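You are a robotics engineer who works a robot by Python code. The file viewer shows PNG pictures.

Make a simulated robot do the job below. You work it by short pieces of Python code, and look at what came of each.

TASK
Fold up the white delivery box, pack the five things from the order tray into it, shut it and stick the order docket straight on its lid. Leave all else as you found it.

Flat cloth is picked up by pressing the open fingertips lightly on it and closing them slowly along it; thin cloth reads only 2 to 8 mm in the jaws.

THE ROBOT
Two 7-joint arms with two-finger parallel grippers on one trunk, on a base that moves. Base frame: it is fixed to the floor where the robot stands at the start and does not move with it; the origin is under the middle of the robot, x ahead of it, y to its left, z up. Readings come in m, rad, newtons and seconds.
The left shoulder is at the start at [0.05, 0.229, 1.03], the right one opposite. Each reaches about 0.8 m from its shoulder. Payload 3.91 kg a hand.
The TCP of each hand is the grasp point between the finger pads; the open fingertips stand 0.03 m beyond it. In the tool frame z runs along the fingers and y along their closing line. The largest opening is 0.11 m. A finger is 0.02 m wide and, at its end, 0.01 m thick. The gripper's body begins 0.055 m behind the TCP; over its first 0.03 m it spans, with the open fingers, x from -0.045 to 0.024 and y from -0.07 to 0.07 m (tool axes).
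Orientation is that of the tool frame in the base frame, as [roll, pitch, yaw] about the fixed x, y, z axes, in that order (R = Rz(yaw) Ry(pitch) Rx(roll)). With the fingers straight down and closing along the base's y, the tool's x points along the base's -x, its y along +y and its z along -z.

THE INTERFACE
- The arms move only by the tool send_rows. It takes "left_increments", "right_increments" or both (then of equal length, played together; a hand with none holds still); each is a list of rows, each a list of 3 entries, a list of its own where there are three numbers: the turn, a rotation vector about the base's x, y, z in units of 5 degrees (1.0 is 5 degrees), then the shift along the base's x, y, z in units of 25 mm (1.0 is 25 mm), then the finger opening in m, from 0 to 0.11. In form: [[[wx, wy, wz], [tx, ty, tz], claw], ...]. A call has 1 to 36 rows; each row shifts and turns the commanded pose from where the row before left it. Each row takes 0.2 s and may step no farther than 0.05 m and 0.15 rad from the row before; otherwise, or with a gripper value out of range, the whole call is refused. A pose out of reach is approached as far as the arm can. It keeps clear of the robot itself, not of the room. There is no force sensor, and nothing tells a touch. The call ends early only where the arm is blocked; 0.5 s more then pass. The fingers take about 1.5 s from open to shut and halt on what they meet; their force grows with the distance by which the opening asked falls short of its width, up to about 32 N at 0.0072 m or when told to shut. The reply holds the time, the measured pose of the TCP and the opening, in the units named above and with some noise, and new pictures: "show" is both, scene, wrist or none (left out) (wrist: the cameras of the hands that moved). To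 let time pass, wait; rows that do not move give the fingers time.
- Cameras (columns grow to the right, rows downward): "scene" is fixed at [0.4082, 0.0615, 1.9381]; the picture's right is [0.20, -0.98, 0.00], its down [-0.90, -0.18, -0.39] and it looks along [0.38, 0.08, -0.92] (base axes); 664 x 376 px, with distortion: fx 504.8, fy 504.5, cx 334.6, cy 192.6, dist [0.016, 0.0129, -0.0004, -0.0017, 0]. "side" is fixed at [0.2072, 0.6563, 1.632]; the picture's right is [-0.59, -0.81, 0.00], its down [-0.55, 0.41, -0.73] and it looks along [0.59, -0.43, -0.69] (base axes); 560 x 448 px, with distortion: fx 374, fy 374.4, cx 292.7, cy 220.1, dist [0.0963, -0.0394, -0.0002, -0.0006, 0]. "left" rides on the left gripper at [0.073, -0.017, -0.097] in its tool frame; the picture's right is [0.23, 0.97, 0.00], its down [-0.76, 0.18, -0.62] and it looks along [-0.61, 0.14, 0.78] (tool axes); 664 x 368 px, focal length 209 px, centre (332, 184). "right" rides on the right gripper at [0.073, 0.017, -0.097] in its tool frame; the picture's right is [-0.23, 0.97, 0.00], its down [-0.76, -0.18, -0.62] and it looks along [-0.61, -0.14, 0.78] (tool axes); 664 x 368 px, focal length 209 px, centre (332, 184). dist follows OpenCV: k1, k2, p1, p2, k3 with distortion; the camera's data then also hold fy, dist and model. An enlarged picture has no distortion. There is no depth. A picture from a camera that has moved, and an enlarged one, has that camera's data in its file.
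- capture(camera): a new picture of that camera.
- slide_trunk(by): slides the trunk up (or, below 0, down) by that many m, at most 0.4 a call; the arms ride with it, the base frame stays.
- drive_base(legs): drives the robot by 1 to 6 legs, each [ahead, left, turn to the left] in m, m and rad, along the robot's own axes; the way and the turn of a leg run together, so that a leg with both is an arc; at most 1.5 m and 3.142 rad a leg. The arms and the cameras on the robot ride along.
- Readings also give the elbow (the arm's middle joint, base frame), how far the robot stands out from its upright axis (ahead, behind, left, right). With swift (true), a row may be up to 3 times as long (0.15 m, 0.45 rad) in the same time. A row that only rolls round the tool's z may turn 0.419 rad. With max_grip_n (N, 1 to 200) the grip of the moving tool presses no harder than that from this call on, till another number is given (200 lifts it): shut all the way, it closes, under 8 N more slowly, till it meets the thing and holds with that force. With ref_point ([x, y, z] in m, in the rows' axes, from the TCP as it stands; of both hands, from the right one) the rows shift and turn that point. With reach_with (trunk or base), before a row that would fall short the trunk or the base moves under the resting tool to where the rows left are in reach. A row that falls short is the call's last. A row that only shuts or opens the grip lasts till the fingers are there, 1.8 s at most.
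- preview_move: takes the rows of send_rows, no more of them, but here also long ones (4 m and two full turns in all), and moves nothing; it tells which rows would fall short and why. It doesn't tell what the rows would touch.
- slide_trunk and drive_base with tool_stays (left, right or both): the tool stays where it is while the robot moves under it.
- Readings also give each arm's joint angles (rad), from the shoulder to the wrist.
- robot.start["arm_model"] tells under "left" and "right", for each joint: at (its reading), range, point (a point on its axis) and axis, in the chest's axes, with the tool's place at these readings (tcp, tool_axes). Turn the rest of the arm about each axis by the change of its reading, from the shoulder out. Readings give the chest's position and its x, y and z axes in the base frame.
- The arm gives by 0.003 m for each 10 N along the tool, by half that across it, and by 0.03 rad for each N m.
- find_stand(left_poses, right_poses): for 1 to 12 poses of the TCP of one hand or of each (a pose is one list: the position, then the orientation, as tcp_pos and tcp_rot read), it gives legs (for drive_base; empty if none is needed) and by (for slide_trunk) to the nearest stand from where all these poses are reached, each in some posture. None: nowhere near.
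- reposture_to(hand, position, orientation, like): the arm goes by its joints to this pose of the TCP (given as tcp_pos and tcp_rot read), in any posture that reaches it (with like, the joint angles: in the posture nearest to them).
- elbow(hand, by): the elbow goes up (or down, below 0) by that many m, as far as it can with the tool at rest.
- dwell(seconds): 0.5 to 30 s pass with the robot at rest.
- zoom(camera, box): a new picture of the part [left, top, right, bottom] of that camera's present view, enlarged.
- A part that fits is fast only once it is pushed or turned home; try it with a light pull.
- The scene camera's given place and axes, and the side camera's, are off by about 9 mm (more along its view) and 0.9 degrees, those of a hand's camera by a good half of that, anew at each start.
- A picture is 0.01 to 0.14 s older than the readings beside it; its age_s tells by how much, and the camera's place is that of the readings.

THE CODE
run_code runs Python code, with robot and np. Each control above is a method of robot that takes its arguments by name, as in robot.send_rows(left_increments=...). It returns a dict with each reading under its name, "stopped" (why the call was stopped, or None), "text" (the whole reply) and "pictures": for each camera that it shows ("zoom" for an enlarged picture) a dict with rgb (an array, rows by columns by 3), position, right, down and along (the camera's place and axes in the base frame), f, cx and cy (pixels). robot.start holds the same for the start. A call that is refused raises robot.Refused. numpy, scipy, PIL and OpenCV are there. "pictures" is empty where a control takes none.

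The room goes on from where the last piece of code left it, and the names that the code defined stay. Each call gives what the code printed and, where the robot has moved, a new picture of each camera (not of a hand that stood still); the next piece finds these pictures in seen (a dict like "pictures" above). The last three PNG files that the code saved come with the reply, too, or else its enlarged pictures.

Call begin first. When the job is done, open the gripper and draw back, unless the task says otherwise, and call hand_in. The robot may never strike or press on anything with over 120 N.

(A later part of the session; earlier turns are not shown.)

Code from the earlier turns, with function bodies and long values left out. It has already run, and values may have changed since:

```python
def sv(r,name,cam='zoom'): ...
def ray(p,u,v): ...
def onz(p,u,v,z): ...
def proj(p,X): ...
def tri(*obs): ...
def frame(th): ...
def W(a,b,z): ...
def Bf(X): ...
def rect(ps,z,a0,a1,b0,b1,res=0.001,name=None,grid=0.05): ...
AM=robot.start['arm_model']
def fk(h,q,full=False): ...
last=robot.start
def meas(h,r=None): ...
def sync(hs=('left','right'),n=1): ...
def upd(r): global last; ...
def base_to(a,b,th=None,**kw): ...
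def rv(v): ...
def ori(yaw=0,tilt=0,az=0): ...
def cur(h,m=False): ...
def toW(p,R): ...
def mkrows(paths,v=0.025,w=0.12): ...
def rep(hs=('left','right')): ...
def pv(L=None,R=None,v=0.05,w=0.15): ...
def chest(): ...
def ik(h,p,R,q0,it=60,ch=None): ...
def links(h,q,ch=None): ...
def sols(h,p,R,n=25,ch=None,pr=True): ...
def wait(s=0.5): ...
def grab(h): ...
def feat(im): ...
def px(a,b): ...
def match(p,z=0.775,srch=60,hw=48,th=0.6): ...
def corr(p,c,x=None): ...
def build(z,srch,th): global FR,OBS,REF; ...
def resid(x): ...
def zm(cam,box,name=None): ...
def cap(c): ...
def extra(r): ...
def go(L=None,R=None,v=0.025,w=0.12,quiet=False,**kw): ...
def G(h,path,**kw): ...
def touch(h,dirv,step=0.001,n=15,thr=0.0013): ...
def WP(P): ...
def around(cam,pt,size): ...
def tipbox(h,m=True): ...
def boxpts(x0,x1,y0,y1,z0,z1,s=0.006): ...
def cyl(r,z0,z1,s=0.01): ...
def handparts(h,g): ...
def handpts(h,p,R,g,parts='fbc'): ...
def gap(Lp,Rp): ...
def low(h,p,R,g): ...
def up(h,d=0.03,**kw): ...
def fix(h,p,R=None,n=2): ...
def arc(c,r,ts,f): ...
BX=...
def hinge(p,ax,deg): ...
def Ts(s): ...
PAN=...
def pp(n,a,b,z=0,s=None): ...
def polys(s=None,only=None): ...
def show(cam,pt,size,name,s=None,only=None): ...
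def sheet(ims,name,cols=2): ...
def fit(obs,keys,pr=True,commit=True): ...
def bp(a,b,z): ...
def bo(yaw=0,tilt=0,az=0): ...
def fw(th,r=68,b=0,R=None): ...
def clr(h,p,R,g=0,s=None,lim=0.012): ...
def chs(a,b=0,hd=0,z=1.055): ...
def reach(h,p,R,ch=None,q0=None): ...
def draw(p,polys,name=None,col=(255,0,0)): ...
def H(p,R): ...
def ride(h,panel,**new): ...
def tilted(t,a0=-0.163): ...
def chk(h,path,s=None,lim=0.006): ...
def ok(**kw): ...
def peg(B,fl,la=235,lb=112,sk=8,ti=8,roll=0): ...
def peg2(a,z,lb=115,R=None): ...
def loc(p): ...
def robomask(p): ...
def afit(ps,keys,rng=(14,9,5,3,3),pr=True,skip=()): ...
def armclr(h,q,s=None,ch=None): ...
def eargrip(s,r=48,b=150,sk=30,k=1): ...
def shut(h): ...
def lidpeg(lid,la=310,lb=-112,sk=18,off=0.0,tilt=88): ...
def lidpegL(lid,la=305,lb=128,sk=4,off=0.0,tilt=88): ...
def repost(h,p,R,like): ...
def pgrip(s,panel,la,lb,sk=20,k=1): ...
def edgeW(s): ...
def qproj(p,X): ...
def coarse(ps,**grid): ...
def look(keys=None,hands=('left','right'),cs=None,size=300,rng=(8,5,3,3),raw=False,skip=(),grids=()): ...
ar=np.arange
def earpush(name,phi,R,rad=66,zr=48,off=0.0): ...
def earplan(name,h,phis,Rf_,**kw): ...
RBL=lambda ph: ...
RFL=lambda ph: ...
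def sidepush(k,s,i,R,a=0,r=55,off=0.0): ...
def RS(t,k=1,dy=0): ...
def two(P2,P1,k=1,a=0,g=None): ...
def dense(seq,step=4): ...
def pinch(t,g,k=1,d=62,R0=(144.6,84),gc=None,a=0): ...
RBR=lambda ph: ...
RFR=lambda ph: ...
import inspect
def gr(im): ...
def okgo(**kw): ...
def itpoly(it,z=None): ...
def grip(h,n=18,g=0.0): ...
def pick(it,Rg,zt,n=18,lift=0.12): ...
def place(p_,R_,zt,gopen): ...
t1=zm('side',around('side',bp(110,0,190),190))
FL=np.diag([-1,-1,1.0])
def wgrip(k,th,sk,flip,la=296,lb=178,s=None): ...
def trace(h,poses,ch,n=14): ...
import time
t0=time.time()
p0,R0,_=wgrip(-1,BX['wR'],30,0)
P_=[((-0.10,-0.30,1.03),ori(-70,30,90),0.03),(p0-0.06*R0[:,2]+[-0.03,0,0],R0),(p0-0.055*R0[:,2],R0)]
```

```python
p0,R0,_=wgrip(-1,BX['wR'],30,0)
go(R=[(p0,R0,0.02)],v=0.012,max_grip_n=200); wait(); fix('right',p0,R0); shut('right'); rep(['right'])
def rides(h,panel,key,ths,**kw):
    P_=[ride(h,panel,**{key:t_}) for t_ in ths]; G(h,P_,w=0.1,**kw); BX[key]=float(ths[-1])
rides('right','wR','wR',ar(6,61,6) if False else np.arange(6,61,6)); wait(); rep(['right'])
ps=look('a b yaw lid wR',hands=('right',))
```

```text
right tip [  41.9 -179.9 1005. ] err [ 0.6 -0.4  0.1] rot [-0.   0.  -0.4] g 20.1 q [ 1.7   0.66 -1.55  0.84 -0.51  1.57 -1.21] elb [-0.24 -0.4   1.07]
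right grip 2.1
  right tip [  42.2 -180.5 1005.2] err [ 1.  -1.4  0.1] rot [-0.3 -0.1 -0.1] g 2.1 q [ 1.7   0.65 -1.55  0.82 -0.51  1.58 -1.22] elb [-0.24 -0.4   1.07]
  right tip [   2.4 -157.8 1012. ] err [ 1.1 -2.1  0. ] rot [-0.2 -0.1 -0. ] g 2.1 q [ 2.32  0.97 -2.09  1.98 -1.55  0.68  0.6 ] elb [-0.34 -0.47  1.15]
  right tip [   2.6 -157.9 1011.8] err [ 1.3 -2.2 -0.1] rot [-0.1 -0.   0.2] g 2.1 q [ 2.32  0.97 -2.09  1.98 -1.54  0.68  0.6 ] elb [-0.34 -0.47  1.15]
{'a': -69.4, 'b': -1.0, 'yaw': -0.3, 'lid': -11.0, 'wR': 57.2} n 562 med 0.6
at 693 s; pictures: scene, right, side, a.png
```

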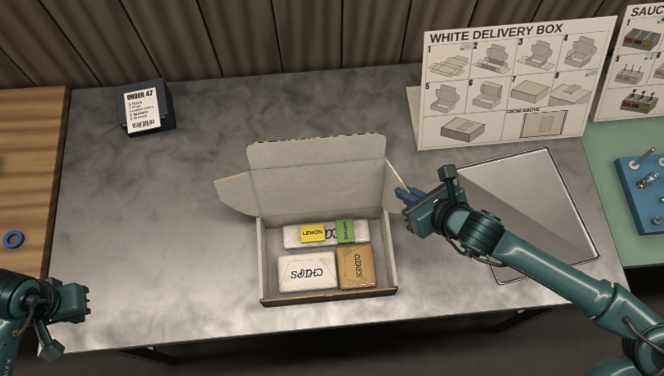

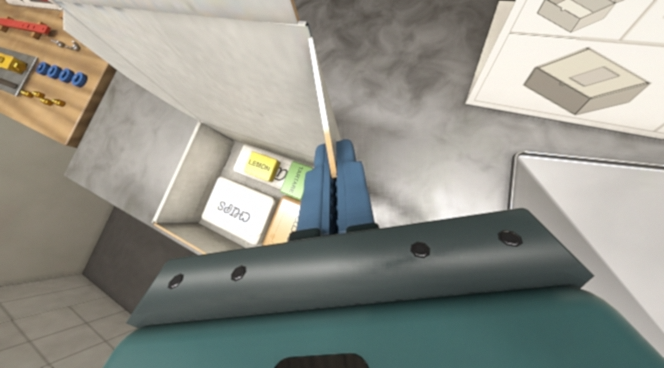

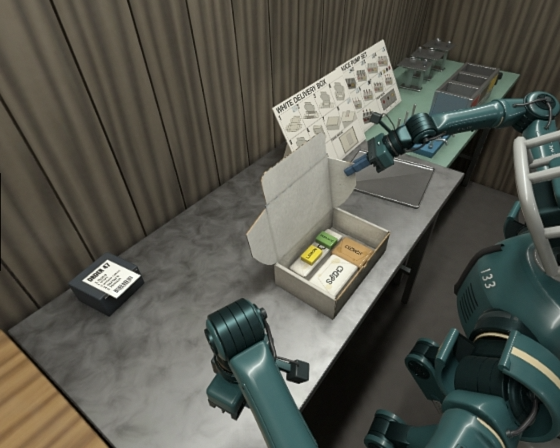

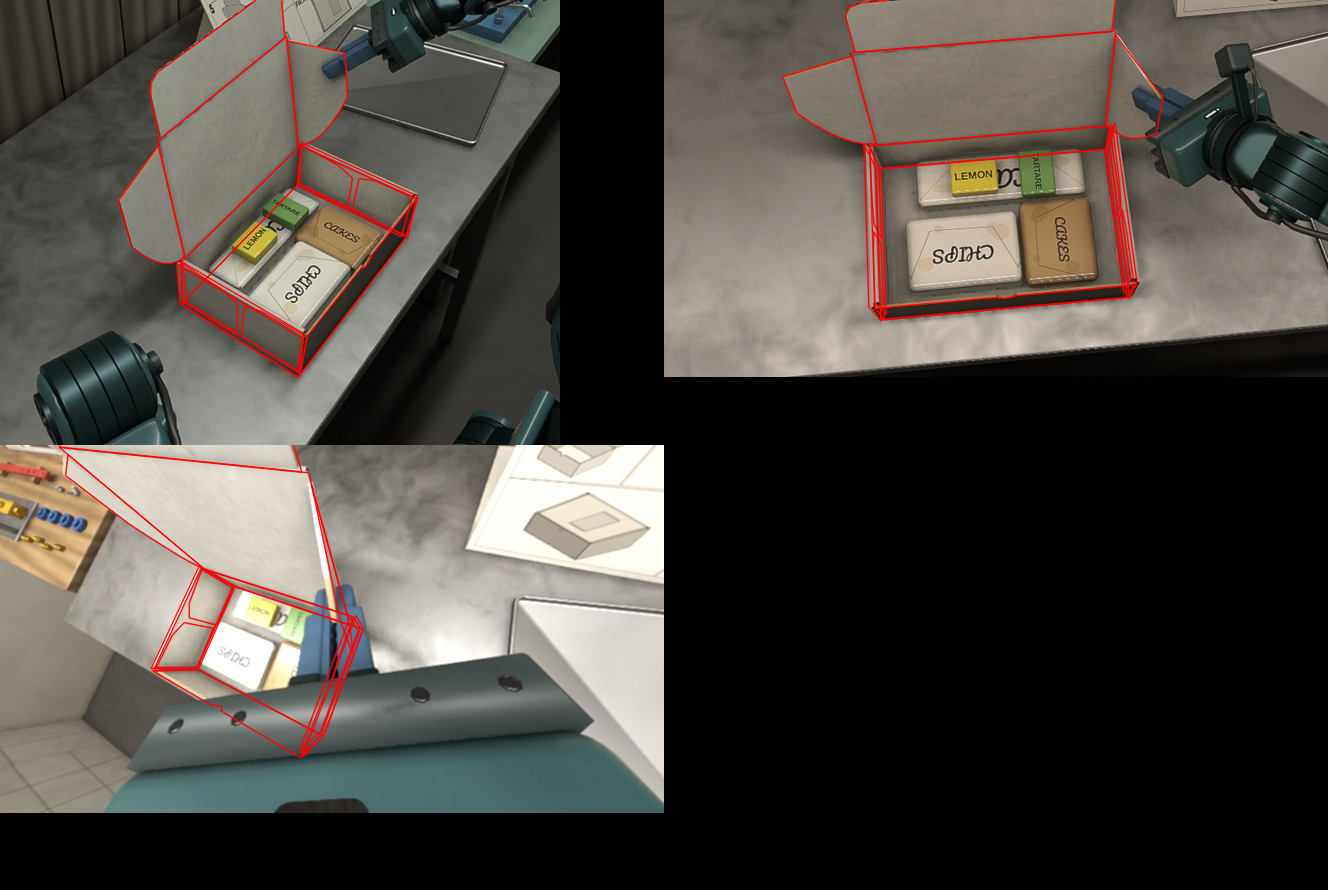

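```python
BX['wR']=60
rides('right','wR','wR',np.r_[np.arange(66,121,6),122]); wait(); rep(['right'])
ps=look('a b yaw lid wR',hands=('right',)); import shutil; shutil.copy('a.png','b.png')
BX['wR']=122
rides('right','wR','wR',np.arange(116,85,-6)); go(R=[(None,None,0.012),(None,None,0.036)]); wait()
ps=look('a b yaw lid wR',hands=('right',),grids=[dict(wR=np.arange(60,110,3))])
```

```text
right tip [   3.6 -107.2 1012.8] err [ 0.8 -0.4  1.1] rot [ 0.2 -0.  -0. ] g 2.1 q [ 2.35  0.17 -2.11  1.7  -1.68  1.51  1.86] elb [-0.26 -0.26  1.24]
  right tip [   4.1 -107.1 1012.9] err [ 1.3 -0.2  1.2] rot [ 0.2  0.1 -0. ] g 2.1 q [ 2.34  0.17 -2.11  1.7  -1.68  1.51  1.86] elb [-0.26 -0.26  1.24]
{'a': -69.3, 'b': -0.5, 'yaw': -0.1, 'lid': -11.4, 'wR': 123.1} n 375 med 0.2
  right tip [  -4.4 -134.9 1014.2] err [-0.7  0.9  1.3] rot [-0.2 -0.2 -0.1] g 2.1 q [ 2.4   0.67 -2.11  2.06 -1.9   1.03  1.43] elb [-0.31 -0.41  1.21]
  right tip [  -3.5 -136.5 1014. ] err [ 0.3 -0.6  1.1] rot [-0.1 -0.1 -0.3] g 36.3 q [ 2.4   0.68 -2.11  2.06 -1.9   1.03  1.43] elb [-0.31 -0.41  1.21]
coarse [(249.7, [84.0]), (248.5, [81.0])]
{'a': -69.3, 'b': -0.9, 'yaw': -0.2, 'lid': -11.2, 'wR': 84.2} n 473 med 0.6
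at 703 s; pictures: scene, right, side, b.png, a.png
```

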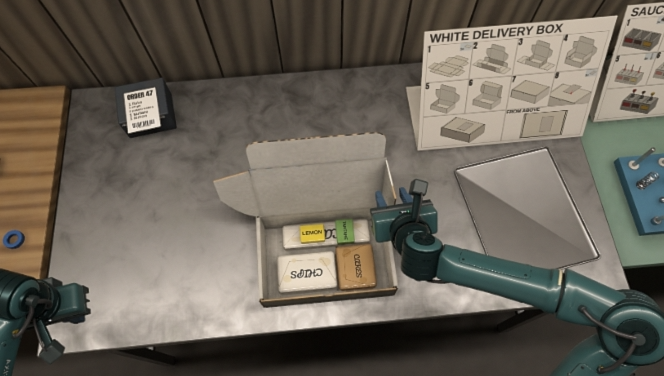

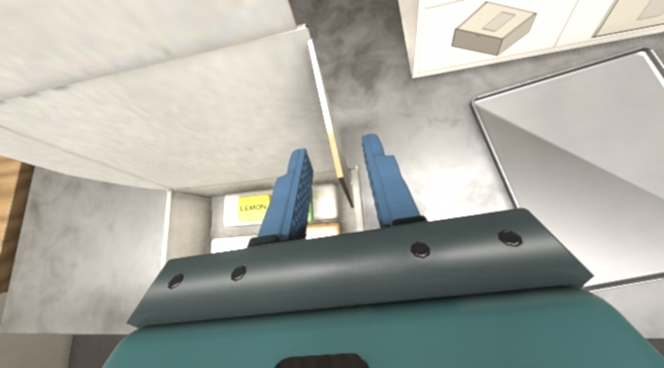

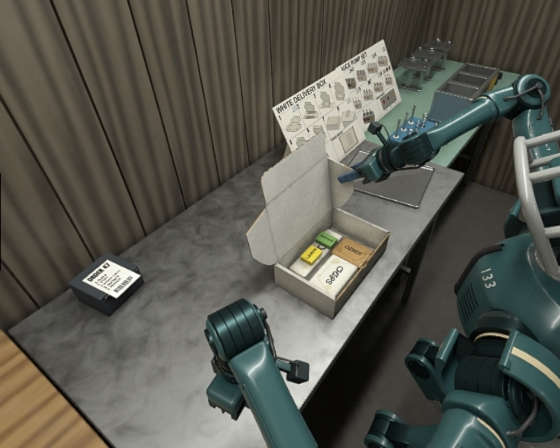

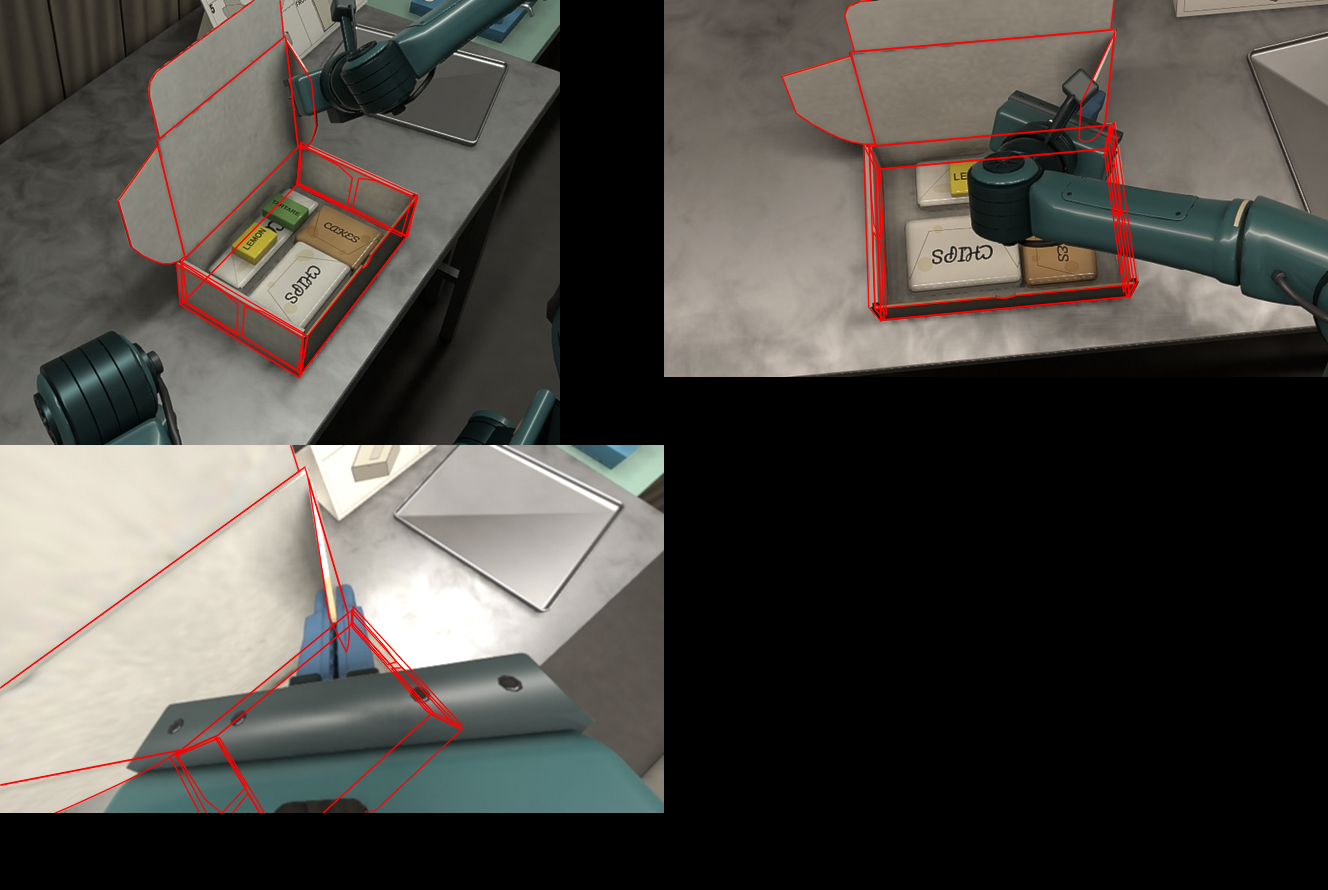

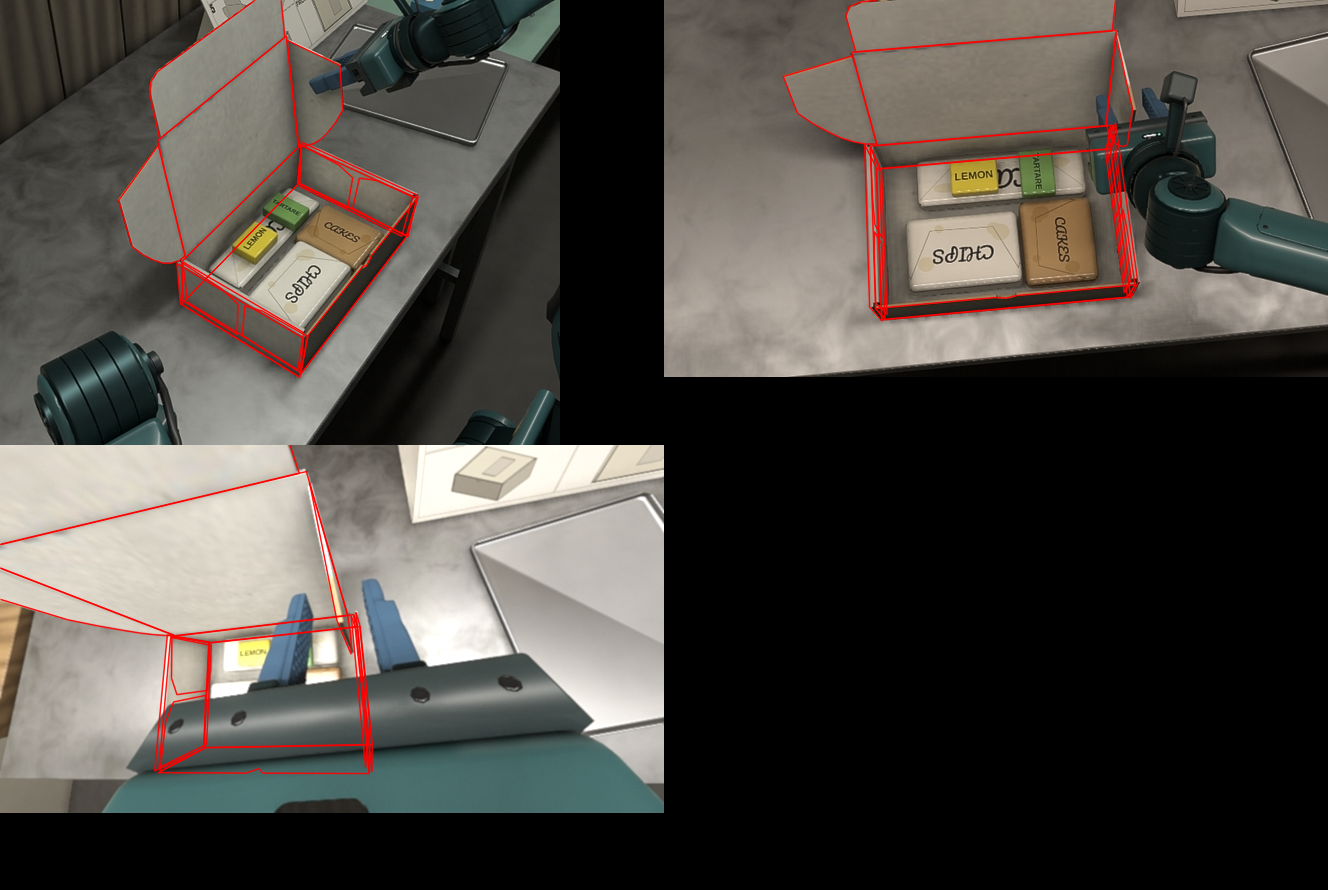

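```python
shut('right'); BX['wR']=86
rides('right','wR','wR',np.r_[np.arange(92,129,6),131]); wait(); rep(['right'])
rides('right','wR','wR',np.r_[np.arange(125,94,-6),93]); go(R=[(None,None,0.012),(None,None,0.036)]); wait()
p_,R_=cur('right'); go(R=[(p_-0.05*R_[:,2],)],v=0.015); wait(1)
ps=look('a b yaw lid wR',hands=('right',),grids=[dict(wR=np.arange(70,110,2))])
```

```text
right grip 2.2
  right tip [   9.3 -103.9 1012.5] err [ 2.  -2.5  1.6] rot [ 0.2 -0.2 -0.3] g 2.1 q [ 2.31  0.05 -2.13  1.54 -1.61  1.62  1.9 ] elb [-0.25 -0.23  1.24]
  right tip [   9.3 -103.9 1012.5] err [ 1.9 -2.5  1.6] rot [ 0.1 -0.3 -0.2] g 2.1 q [ 2.31  0.05 -2.13  1.54 -1.61  1.62  1.9 ] elb [-0.25 -0.23  1.24]
  right tip [  -2.8 -130.5 1014.3] err [ 1.  -0.4  1.3] rot [ 0.1 -0.3  0.3] g 2.1 q [ 2.4   0.58 -2.11  2.03 -1.89  1.13  1.55] elb [-0.31 -0.38  1.22]
  right tip [  -2.8 -130.5 1014.2] err [ 1.1 -0.4  1.3] rot [-0.2 -0.2 -0.1] g 36.3 q [ 2.4   0.57 -2.11  2.02 -1.88  1.14  1.56] elb [-0.3  -0.38  1.23]
  right tip [ -40.4 -129.6 1044.6] err [ 1.8 -1.8 -0.3] rot [-0.2 -0.2 -0.1] g 36.3 q [ 2.51  0.6  -2.06  2.1  -1.77  1.21  1.55] elb [-0.33 -0.39  1.24]
coarse [(250.6, [92.0]), (247.5, [90.0])]
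{'a': -69.1, 'b': -1.1, 'yaw': -0.1, 'lid': -11.2, 'wR': 92.9} n 476 med 0.3
at 716 s; pictures: scene, right, side, a.png
```

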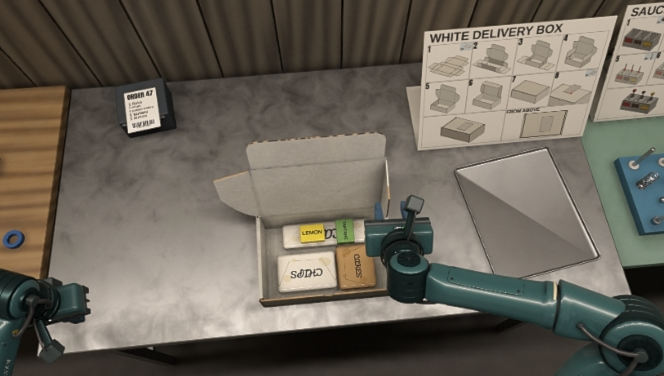

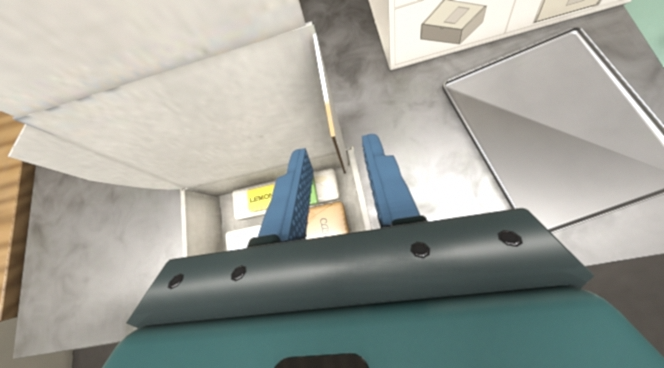

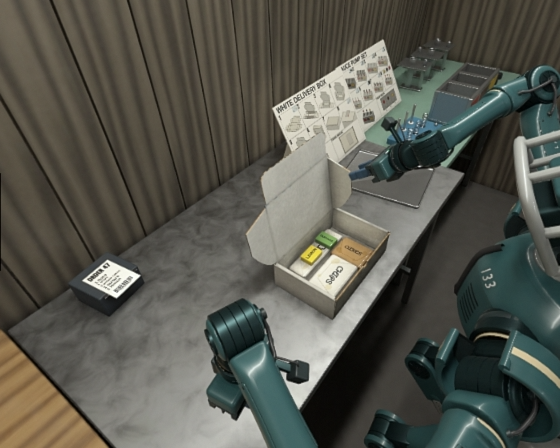

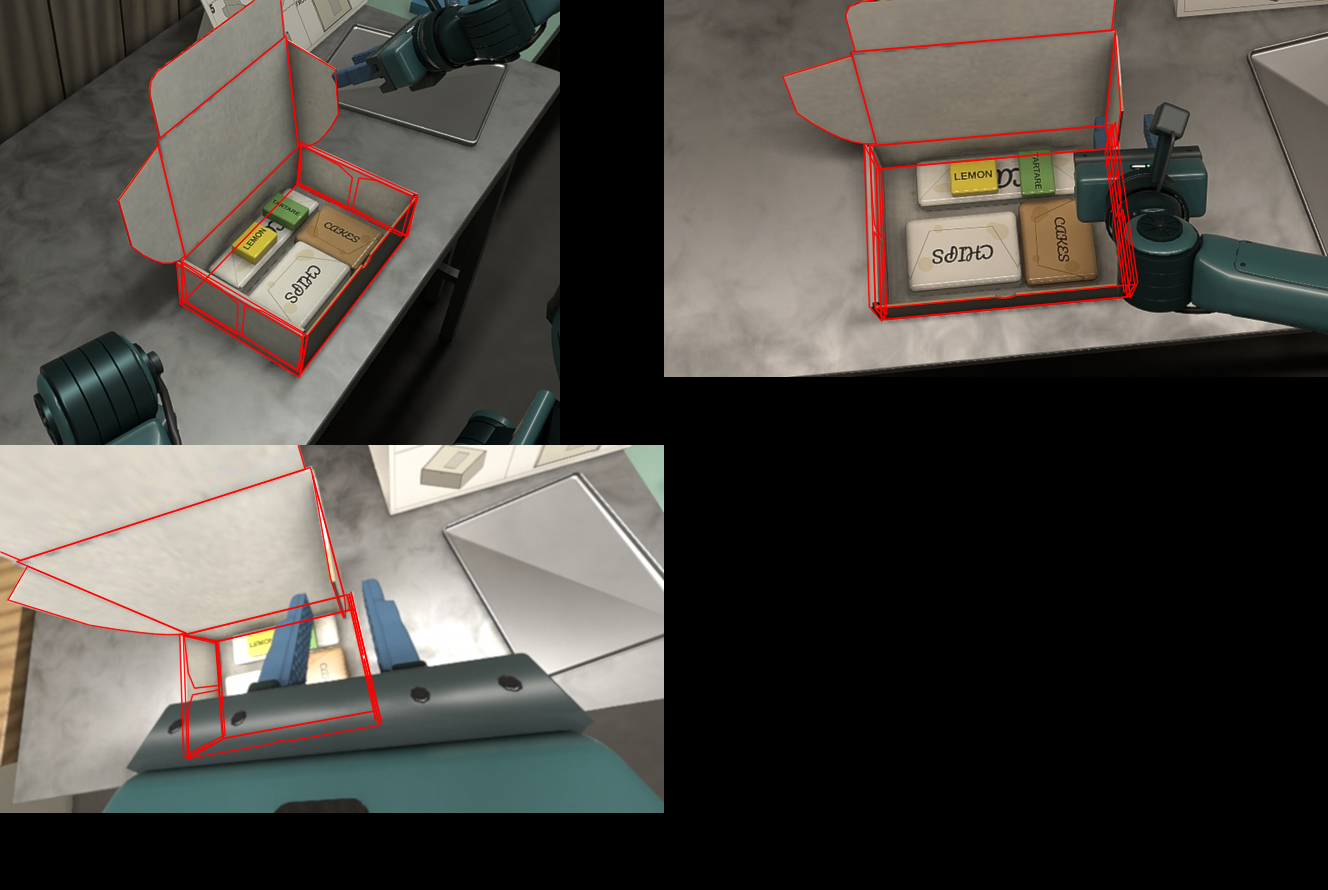

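```python
Rr45=wgrip(-1,50,30,0)[1]
P_=[((-0.075,-0.16,1.06),),((-0.08,-0.27,1.05),Rr45)]
chk('right',P_); okgo(R=P_)
p0,R0,_=wgrip(1,BX['wL'],30,0)
P_=[((-0.10,0.30,1.03),ori(70,30,-90),0.03),(p0-0.06*R0[:,2]+[-0.03,0,0],R0),(p0-0.055*R0[:,2],R0)]
chk('left',P_+[(p0,)])
print(ok(L=P_+[(p0,)]+[wgrip(1,th,30,0)[:2] for th in (30,60,90,120,135)]))
okgo(L=P_); wait(); fix('left',p0-0.055*R0[:,2],R0)
ps=look('a b yaw lid wR wL',hands=('left','right'))
```

```text
chk 10 []
6 every row is in reach
  right tip [ -78.2 -270.4 1052.4] err [ 1.8 -0.4  2.4] rot [0.2 0.1 0.2] g 36.3 q [ 2.47  1.43 -2.02  1.99 -1.09  1.03 -0.06] elb [-0.44 -0.53  1.07]
  chk 22 []
34 every row is in reach
True
14 every row is in reach
  left tip [  47.4  223.2 1032.2] err [-2.4 -1.2  0.8] rot [-0.1  0.2 -0.2] g 30.0 q [ 1.83  0.57 -1.83  0.54 -0.28  1.78 -1.33] elb [-0.22  0.38  1.1 ]
{'a': -69.0, 'b': -0.2, 'yaw': -0.1, 'lid': -11.3, 'wR': 92.0, 'wL': -2.5} n 716 med 0.6
at 724 s; pictures: scene, right, left, side, a.png
```

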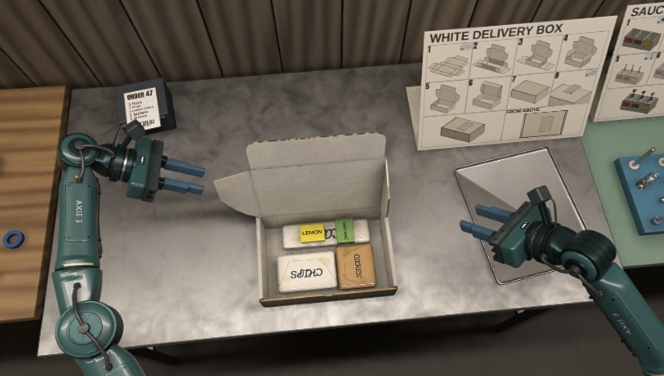

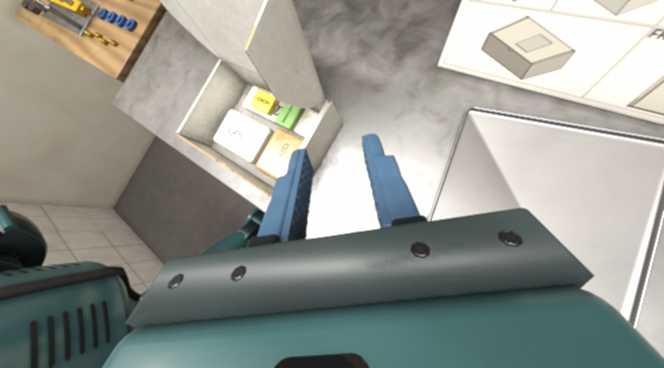

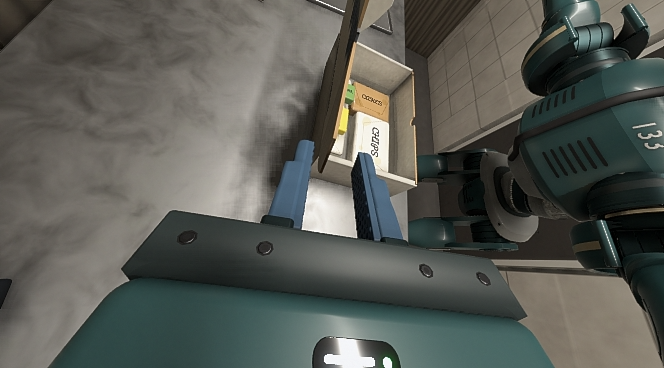

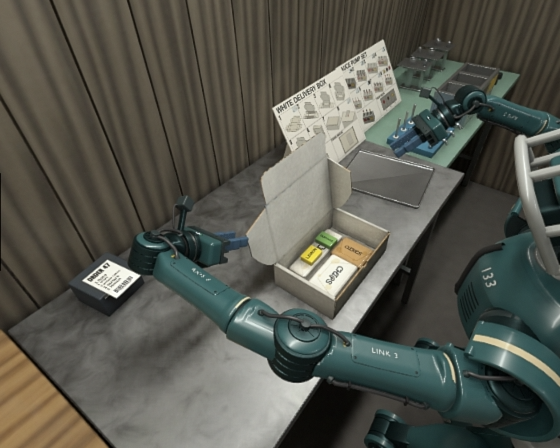

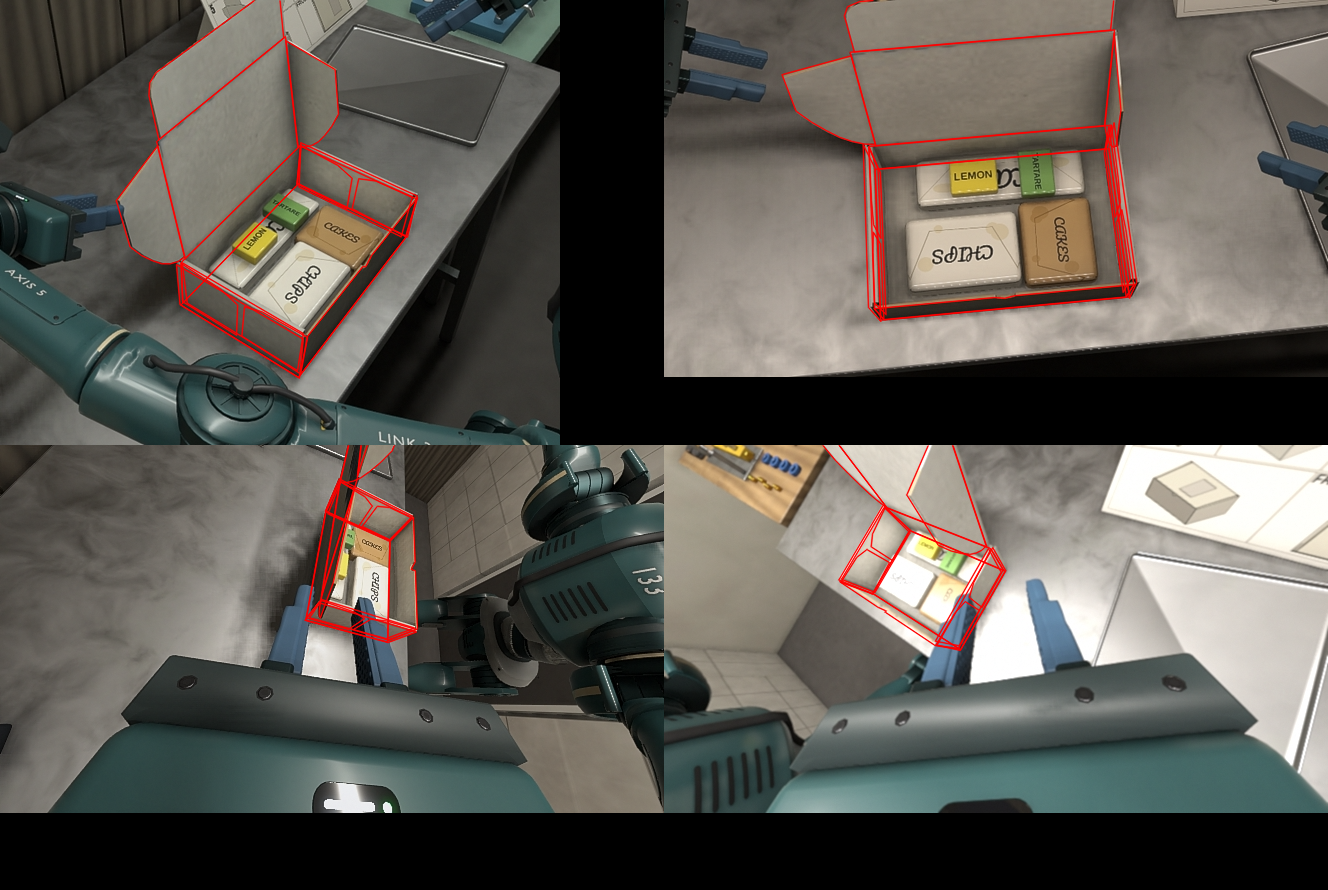

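```python
BX['wL']=-1.5; BX['b']=-0.0008
p0,R0,_=wgrip(1,BX['wL'],30,0)
go(L=[(p0,R0,0.02)],v=0.012,max_grip_n=200); wait(); fix('left',p0,R0); shut('left'); rep(['left'])
rides('left','wL','wL',np.r_[np.arange(4,128,6),130]); wait(); rep(['left'])
ps=look('a b yaw lid wL',hands=('left','right')); shutil.copy('a.png','b.png')
BX['wL']=130
rides('left','wL','wL',np.r_[np.arange(124,94,-6),92.5]); go(L=[(None,None,0.012),(None,None,0.036)]); wait()
p_,R_=cur('left'); go(L=[(p_-0.05*R_[:,2],)],v=0.015); wait(1)
ps=look('a b yaw lid wL wR',hands=('left','right'),grids=[dict(wL=np.arange(70,110,2))])
```

```text
left tip [  45.3  176.8 1005.6] err [ 0.1 -0.3  1.3] rot [0.1 0.1 0.3] g 19.5 q [ 1.82  0.61 -1.87  0.77 -0.26  1.58 -1.31] elb [-0.23  0.39  1.09]
left grip 2.4
  left tip [  43.3  177.7 1003.8] err [-0.6  0.6  0.6] rot [-0.1 -0.2  0. ] g 2.4 q [ 1.82  0.62 -1.86  0.79 -0.26  1.57 -1.32] elb [-0.23  0.39  1.09]
  left tip [   8.6   97.9 1010.4] err [-0.2 -1.1  0.6] rot [ 0.   0.4 -0. ] g 2.3 q [ 2.34  0.03 -2.18  1.54 -1.56  1.56  1.89] elb [-0.26  0.22  1.25]
  left tip [   8.7   98.  1010.5] err [-0.2 -1.1  0.7] rot [ 0.1  0.3 -0.1] g 2.3 q [ 2.34  0.03 -2.18  1.54 -1.56  1.56  1.89] elb [-0.26  0.22  1.25]
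{'a': -70.1, 'b': -2.8, 'yaw': 0.1, 'lid': -12.5, 'wL': 131.4} n 408 med 0.6
  left tip [  -1.4  127.  1011.8] err [-0.2 -0.3 -0.1] rot [ 0.  0. -0.] g 2.3 q [ 2.44  0.55 -2.16  2.01 -1.84  1.08  1.57] elb [-0.3   0.37  1.24]
  left tip [  -1.3  126.9 1011.6] err [-0.  -0.4 -0.3] rot [-0.4  0.2  0. ] g 36.6 q [ 2.44  0.55 -2.16  2.01 -1.83  1.08  1.57] elb [-0.3   0.38  1.23]
  left tip [ -38.3  125.2 1044.9] err [ 0.9 -0.3  0.5] rot [-0.3  0.1  0.1] g 36.6 q [ 2.55  0.58 -2.1   2.09 -1.73  1.15  1.56] elb [-0.33  0.38  1.25]
coarse [(237.1, [90.0]), (232.8, [88.0])]
{'a': -68.9, 'b': -2.5, 'yaw': -0.2, 'lid': -12.5, 'wL': 90.3, 'wR': 91.8} n 474 med 0.7
at 746 s; pictures: scene, left, side, b.png, a.png
```

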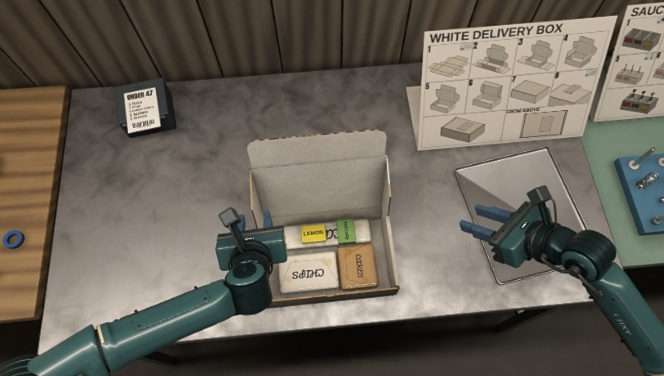

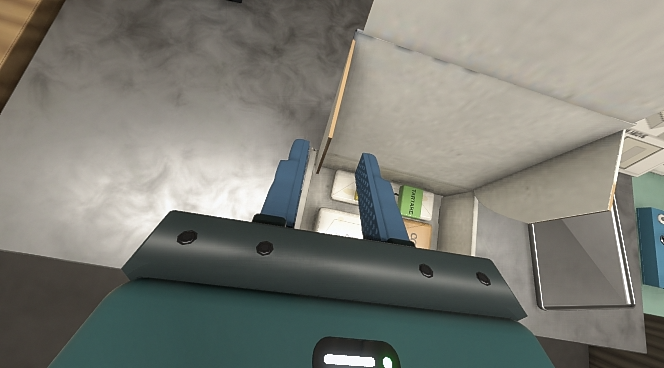

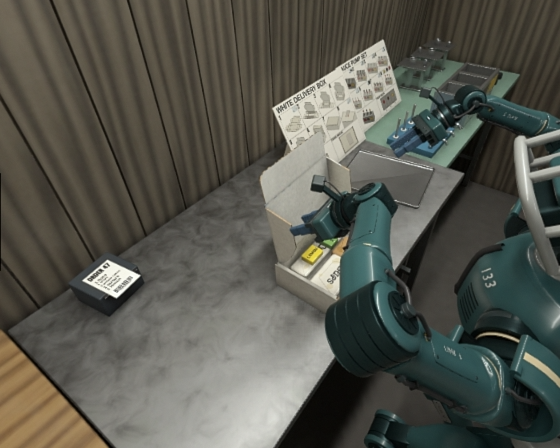

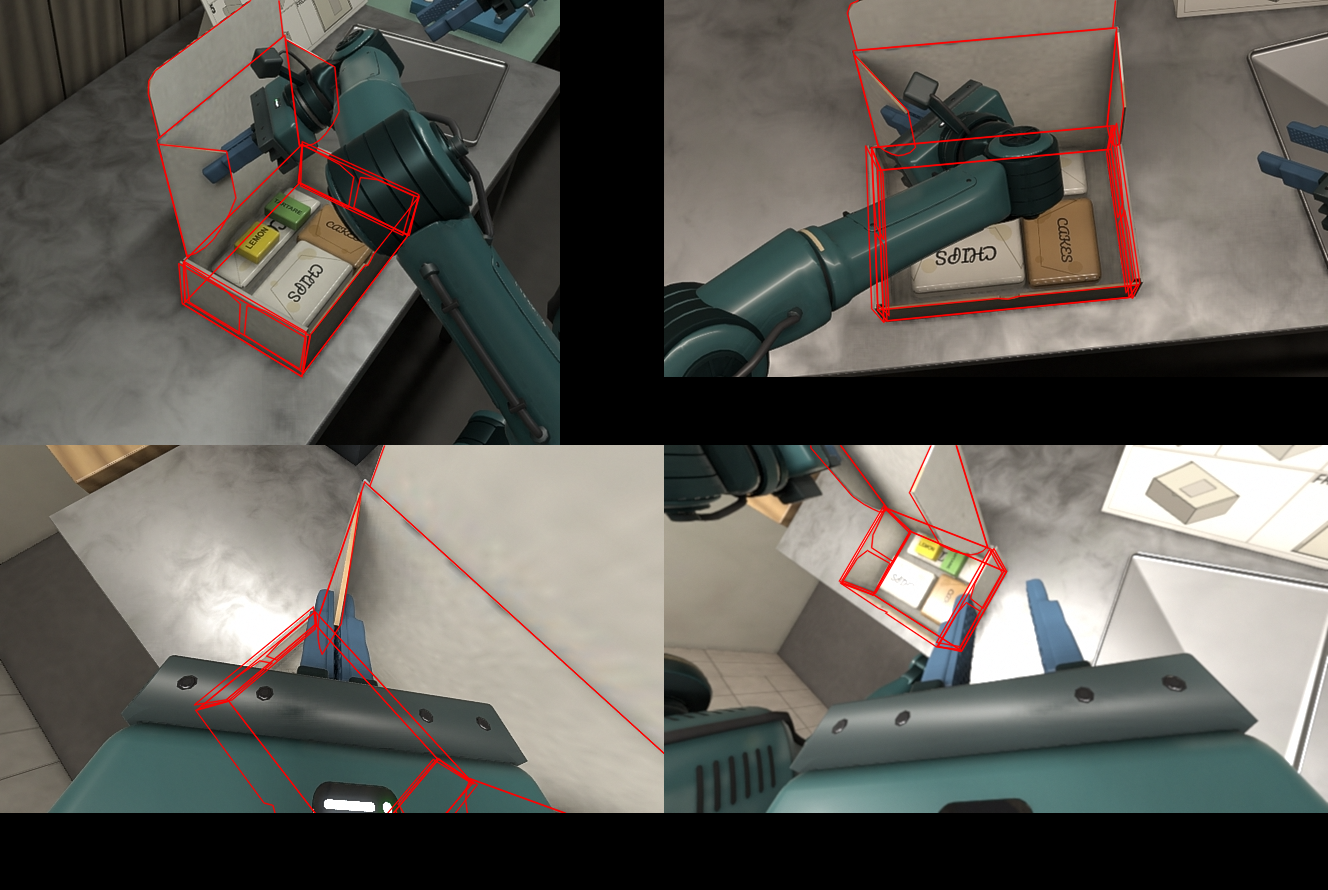

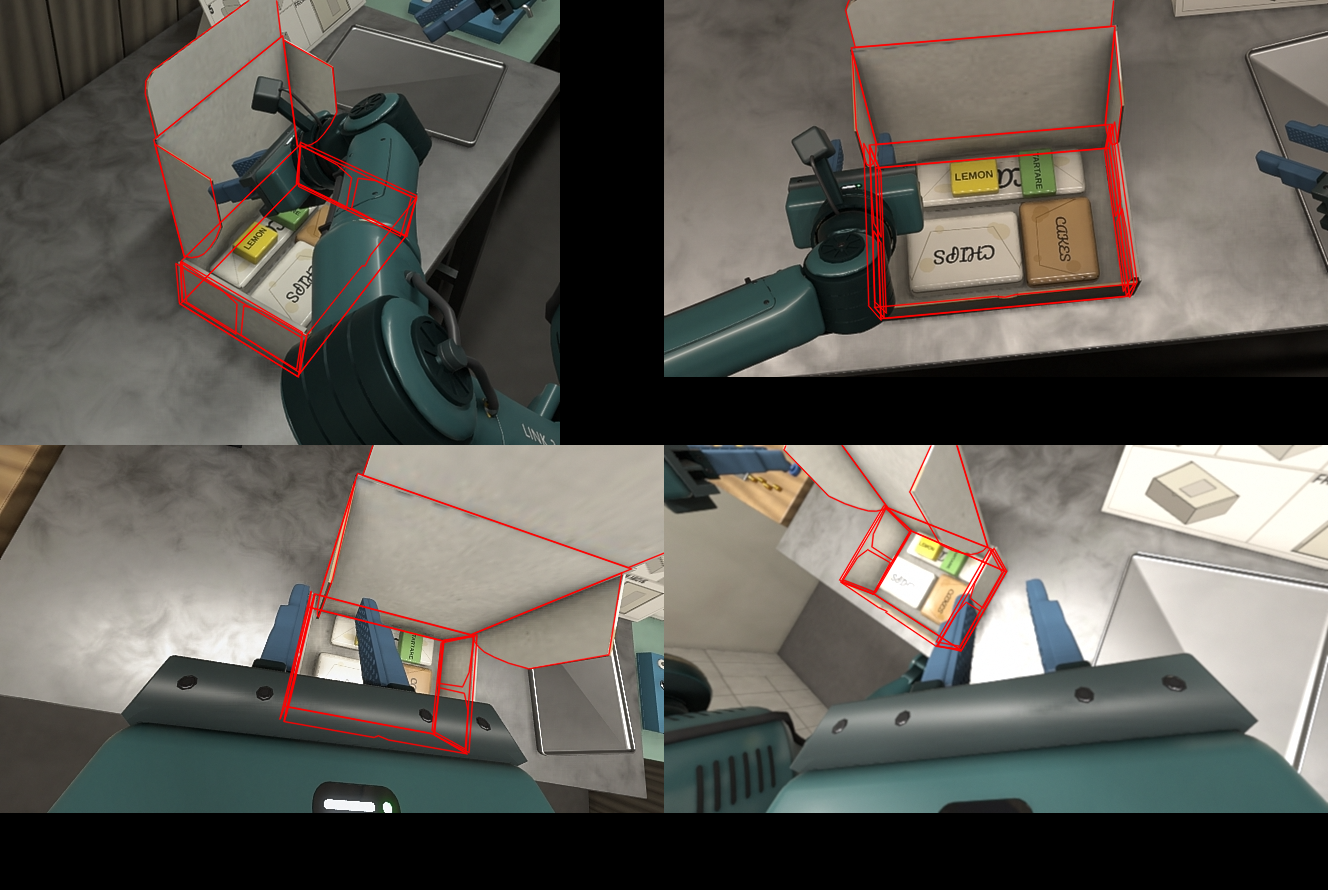

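```python
def tgrip(lid,tk,sk,flip,la=400,lb=98):
    s2=dict(BX,lid=lid,tuck=tk); p_,R_=pgrip(s2,'tuck',la,lb,sk,-1)
    return p_,(R_@FL if flip else R_),s2
seqT=[(-12,0),(5,0),(20,5),(30,20),(30,45),(30,70),(30,98),(45,78),(60,60)]
for sk in (-10,5,20,35):
    for flip in (0,1):
        Ps=[tgrip(l_,t_,sk,flip) for l_,t_ in seqT]
        cl=[clr('right',p_,R_,0.003,s2,0.015) for p_,R_,s2 in (Ps[0],Ps[6],Ps[-1])]
        cl=[{k_:v_ for k_,v_ in c_.items() if k_!='f:tuck'} for c_ in cl]
        for base in((-0.54,0),):
            m_,qs=trace('right',Ps,chs(*base,0,1.05),n=8)
            print(sk,flip,base,'%.2f'%m_,None if qs is None else (np.round(qs[0],1),np.round(qs[-1],1)),cl)
def strad(lid,tk,uA=152,dB=40,b=0,fl=0,al=None,g=None,off=0,s=None):
    "fingertips on the lid top and on the tuck flap's outer face"
    s2=dict(s or BX,lid=lid,tuck=tk); T=Ts(s2)
    A_=pp('lid',173+uA,b,-1.25-off,s2); B_=pp('tuck',352+dB,b,-1.25-off,s2); d=B_-A_; L_=np.linalg.norm(d); d/=L_
    if al is not None: d=T['lid'][:3,:3]@[np.cos(np.radians(al)),0,np.sin(np.radians(al))]
    if g is not None: L_=g
    eb=T['lid'][:3,1]; z=np.cross(d,eb); x_=-eb if fl==0 else eb
    return (A_+d*L_/2,np.c_[x_,np.cross(z,x_),z],L_),s2
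for fl in (0,1):
    Ps=[strad(*a_,fl=fl)[0] for a_ in((60,60),(60,80),(60,106),(71,106))]+[strad(71,100,al=30,fl=fl)[0],strad(75,100,al=-3,fl=fl)[0],strad(91,90,al=-3,fl=fl)[0]]
    print([np.round(p_[1][:,2],2) for p_ in Ps],[round(p_[2],3) for p_ in Ps])
    for base in((-0.54,0),(-0.58,0)):
        m_,qs=trace('left',Ps,chs(*base,0,1.05),n=8); print(fl,base,'%.2f'%m_,[np.round(q_,1) for q_ in qs])
for base in((-0.54,0),(-0.58,0)):
    for yw in (0,-180):
        for t_ in (0,10): print(base,yw,t_,trace('right',[(bp(103,-30,40),bo(yw,t_,0))],chs(*base,0,1.05),n=8))
```

```text
-10 0 (-0.54, 0) 0.29 (array([ 1.2,  0.5, -0.7,  1. ,  2.6, -1.3,  2.1]), array([ 0.3,  0.7, -0.2,  2. ,  2.2, -1.4,  0. ])) [{}, {'f:wR': 1}, {}]
-10 1 (-0.54, 0) 0.52 (array([ 1.8,  0.6, -2. ,  1. ,  0.6,  1.3,  1.6]), array([ 1.5,  1.2, -1.8,  2. , -0.1,  0.9, -0.8])) [{}, {'f:wR': 1}, {}]
5 0 (-0.54, 0) 0.23 (array([ 1.5,  0.5, -1.1,  0.9,  2.6, -1.4,  2.1]), array([ 0.2,  1. , -0.3,  2.1,  2.5, -0.8, -0.3])) [{}, {'f:wR': 2}, {}]
5 1 (-0.54, 0) 0.38 (array([ 1.9,  0.5, -2.1,  0.9,  0.3,  1.3,  1.7]), array([ 1.3,  1.3, -1.7,  2.1,  0.1,  0.7, -1. ])) [{}, {'f:wR': 2}, {}]
20 0 (-0.54, 0) 0.00 (array([ 1.9,  0.4, -2.1,  0.7,  0.1,  1.5, -1.3]), array([-0. ,  0. ,  0.3,  2.3, -1.4,  1.4, -3. ])) [{}, {'f:wR': 1}, {}]
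20 1 (-0.54, 0) 0.25 (array([ 2. ,  0.4, -2.1,  0.7,  0.1,  1.5,  1.9]), array([ 0.7,  1.4, -1.2,  2.3,  0.5,  0.5, -1.4])) [{}, {'f:wR': 1}, {}]
35 0 (-0.54, 0) 0.11 (array([ 1.8,  0.2, -0.8,  0.3, -1.3,  1.9, -1. ]), array([ 0.3,  1.3, -0.9,  2.4, -2.2, -0.5, -2. ])) [{}, {'f:wR': 2}, {}]
35 1 (-0.54, 0) 0.11 (array([ 1.8,  0.2, -1.3,  0.3,  2.4, -1.8, -1.1]), array([-0.2,  1. , -0.3,  2.4,  0.1,  0.3, -1.3])) [{}, {'f:wR': 2}, {}]
[array([ 0.12, -0.  , -0.99]), array([ 0.34, -0.  , -0.94]), array([ 0.61, -0.  , -0.79]), array([ 0.75, -0.  , -0.66]), array([ 0.2 , -0.  , -0.98]), array([-0.3 ,  0.  , -0.95]), array([-0.02,  0.  , -1.  ])] [np.float64(0.06), np.float64(0.054), np.float64(0.044), np.float64(0.044), np.float64(0.046), np.float64(0.046), np.float64(0.05)]
0 (-0.54, 0) 0.26 [array([ 2.2,  0.2, -1.9,  1.8, -1.1,  1.3, -0.2]), array([ 2.3,  0.2, -1.9,  1.9, -1.3,  1.2,  0. ]), array([ 2.5,  0.1, -2. ,  2.1, -1.6,  1.1,  0.4]), array([ 2.5, -0. , -2.1,  2.3, -1.9,  1.1,  0.8]), array([ 2.3,  0.2, -2.1,  1.9, -1.1,  1.1, -0.1]), array([ 2.1,  0.1, -2. ,  1.5, -0.7,  1.5, -0.5]), array([ 2.2,  0.1, -2.1,  1.8, -0.9,  1.1, -0.3])]
0 (-0.58, 0) 0.36 [array([ 2.2,  0.2, -1.9,  1.6, -1.1,  1.3, -0.3]), array([ 2.3,  0.2, -2. ,  1.8, -1.3,  1.2, -0.1]), array([ 2.4,  0.1, -2.1,  2. , -1.6,  1.1,  0.3]), array([ 2.4, -0. , -2.2,  2.2, -1.9,  1.1,  0.7]), array([ 2.3,  0.2, -2.1,  1.8, -1.1,  1.1, -0.2]), array([ 2.1,  0.1, -2. ,  1.3, -0.7,  1.5, -0.6]), array([ 2.2,  0.1, -2.1,  1.6, -0.9,  1.2, -0.4])]
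[array([ 0.12, -0.  , -0.99]), array([ 0.34, -0.  , -0.94]), array([ 0.61, -0.  , -0.79]), array([ 0.75, -0.  , -0.66]), array([ 0.2 , -0.  , -0.98]), array([-0.3 ,  0.  , -0.95]), array([-0.02,  0.  , -1.  ])] [np.float64(0.06), np.float64(0.054), np.float64(0.044), np.float64(0.044), np.float64(0.046), np.float64(0.046), np.float64(0.05)]
1 (-0.54, 0) -0.76 [array([ 2.3,  0.2, -2. ,  1.8, -1. ,  1.2,  2.9]), array([ 2.6,  0.1, -2.2,  1.9, -1. ,  0.9,  3. ]), array([ 3. , -0.3, -2.5,  2.1, -0.8,  0.4,  3. ]), array([ 3. , -0.4, -2.5,  2.1, -0.8,  0.3,  3. ]), array([ 2.6, -0. , -2.3,  1.9, -0.7,  0.8,  2.7]), array([ 2.3,  0. , -2.3,  1.5, -0.4,  1.3,  2.5]), array([ 2.4, -0. , -2.4,  1.8, -0.6,  0.9,  2.6])]
1 (-0.58, 0) 0.00 [array([ 1.5,  0.2, -1.1,  1.6,  1.4, -2. , -0.2]), array([ 1.5,  0.2, -1.2,  1.8,  1.3, -1.9, -0.1]), array([ 1.5,  0.2, -1.3,  2. ,  1. , -1.9, -0. ]), array([ 1.5,  0.3, -1.5,  2.2,  0.7, -1.9,  0.1]), array([ 1.5,  0.2, -1.2,  1.8,  1.3, -1.9, -0.1]), array([ 1.5,  0.1, -1.2,  1.3,  1.7, -2. , -0.3]), array([ 1.5,  0.2, -1.3,  1.6,  1.5, -1.8, -0.2])]
(-0.54, 0) 0 0 (np.float64(0.4684067984960921), [array([ 1.7987,  0.067 , -2.0098,  0.9594, -1.1342,  1.3711, -2.341 ])])
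(-0.54, 0) 0 10 (np.float64(0.5163865431850261), [array([ 1.868 ,  0.1433, -2.0492,  1.2128, -1.2783,  1.1912, -2.1547])])
(-0.54, 0) -180 0 (np.float64(0.42454574293179226), [array([ 1.8558,  0.0353, -2.1411,  0.9591, -0.9995,  1.3119,  0.7671])])
(-0.54, 0) -180 10 (np.float64(0.4127113346756981), [array([ 1.925 ,  0.1105, -2.1529,  1.2134, -1.1735,  1.1276,  0.9624])])
(-0.58, 0) 0 0 (np.float64(0.3417793272261558), [array([ 1.6078, -0.0597, -1.6343,  0.5605, -1.4956,  1.5671, -2.5191])])
(-0.58, 0) 0 10 (np.float64(0.45765229791452355), [array([ 1.8006,  0.0562, -2.0355,  0.9456, -1.2426,  1.2369, -2.3175])])
(-0.58, 0) -180 0 (np.float64(0.34208744798659635), [array([ 1.5769, -0.0593, -1.5272,  0.5605,  1.5375, -1.5987, -2.5184])])
(-0.58, 0) -180 10 (np.float64(0.43874997620221046), [array([ 1.4806,  0.0963, -1.3525,  0.9461,  1.2455, -1.5684, -2.3167])])
at 746 s; pictures: none, as the robot has not moved
```

```python
Rl=wgrip(1,50,30,0)[1]
P_=[((-0.075,0.16,1.06),),((-0.12,0.27,1.03),Rl)]
chk('left',P_); okgo(L=P_)
p0,R0,_=tgrip(BX['lid'],BX['tuck'],0,1,402,100)
print(p0,np.round(R0,2),np.round(cur('right')[1],2))
# roll the tool half a turn about its own axis on the way
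pc,Rc=cur('right'); Rm1=Rc@rv([0,0,np.radians(90)]); Rm2=Rc@rv([0,0,np.radians(-90)])
for Rm_ in (Rm1,Rm2):
    P_=[((-0.05,-0.27,1.10),Rm_,0.03),(p0-0.08*R0[:,2]+[-0.03,0,0],R0),(p0-0.05*R0[:,2],R0)]
    q_=last['right_joint angles']
    for w_ in P_:
        q_,e_=ik('right',w_[0],w_[1],q_,it=200); print(np.round(q_,2),round(e_,4))
    print(ok(R=P_+[(p0,)]))
```

```text
chk 10 []
7 every row is in reach
  left tip [-119.7  270.3 1029.9] err [ 0.3  0.3 -0.1] rot [-0.  -0.3 -0.1] g 36.6 q [ 2.48  1.57 -1.98  2.14 -1.14  1.1  -0.  ] elb [-0.47  0.54  1.04]
[ 0.0669 -0.103   1.108 ] [[-0.19 -0.98  0.  ]
 [ 0.    0.    1.  ]
 [-0.98  0.19  0.  ]] [[ 0.54  0.63  0.56]
 [ 0.32 -0.77  0.56]
 [ 0.78 -0.12 -0.61]]
[ 2.56  1.26 -2.08  1.81 -0.97  1.05  1.46] 0.0
[ 1.9   0.76 -1.97  0.97  0.29  1.41  1.76] 0.0
[ 1.85  0.61 -1.95  0.79  0.31  1.44  1.77] 0.0001
24 every row is in reach
True
[ 2.4   1.28 -1.89  1.81 -1.03  1.09 -1.65] 0.0
[ 1.01  0.    0.45  1.54 -1.58  2.01 -3.  ] 0.1853
[ 0.81 -0.15  0.43  1.28 -1.63  2.01 -3.  ] 0.3705
27 right hand would fall short: row 21, 22, 23, 24, 25, 26 (row 21: joint 7 at its end (1 is at the shoulder); short by 0.007 m and 0.105 rad; another posture of the arm reaches the last pose; with reach_with the robot looks for a place from which the rows are in reach)
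False
at 748 s; pictures: scene, left, side
```

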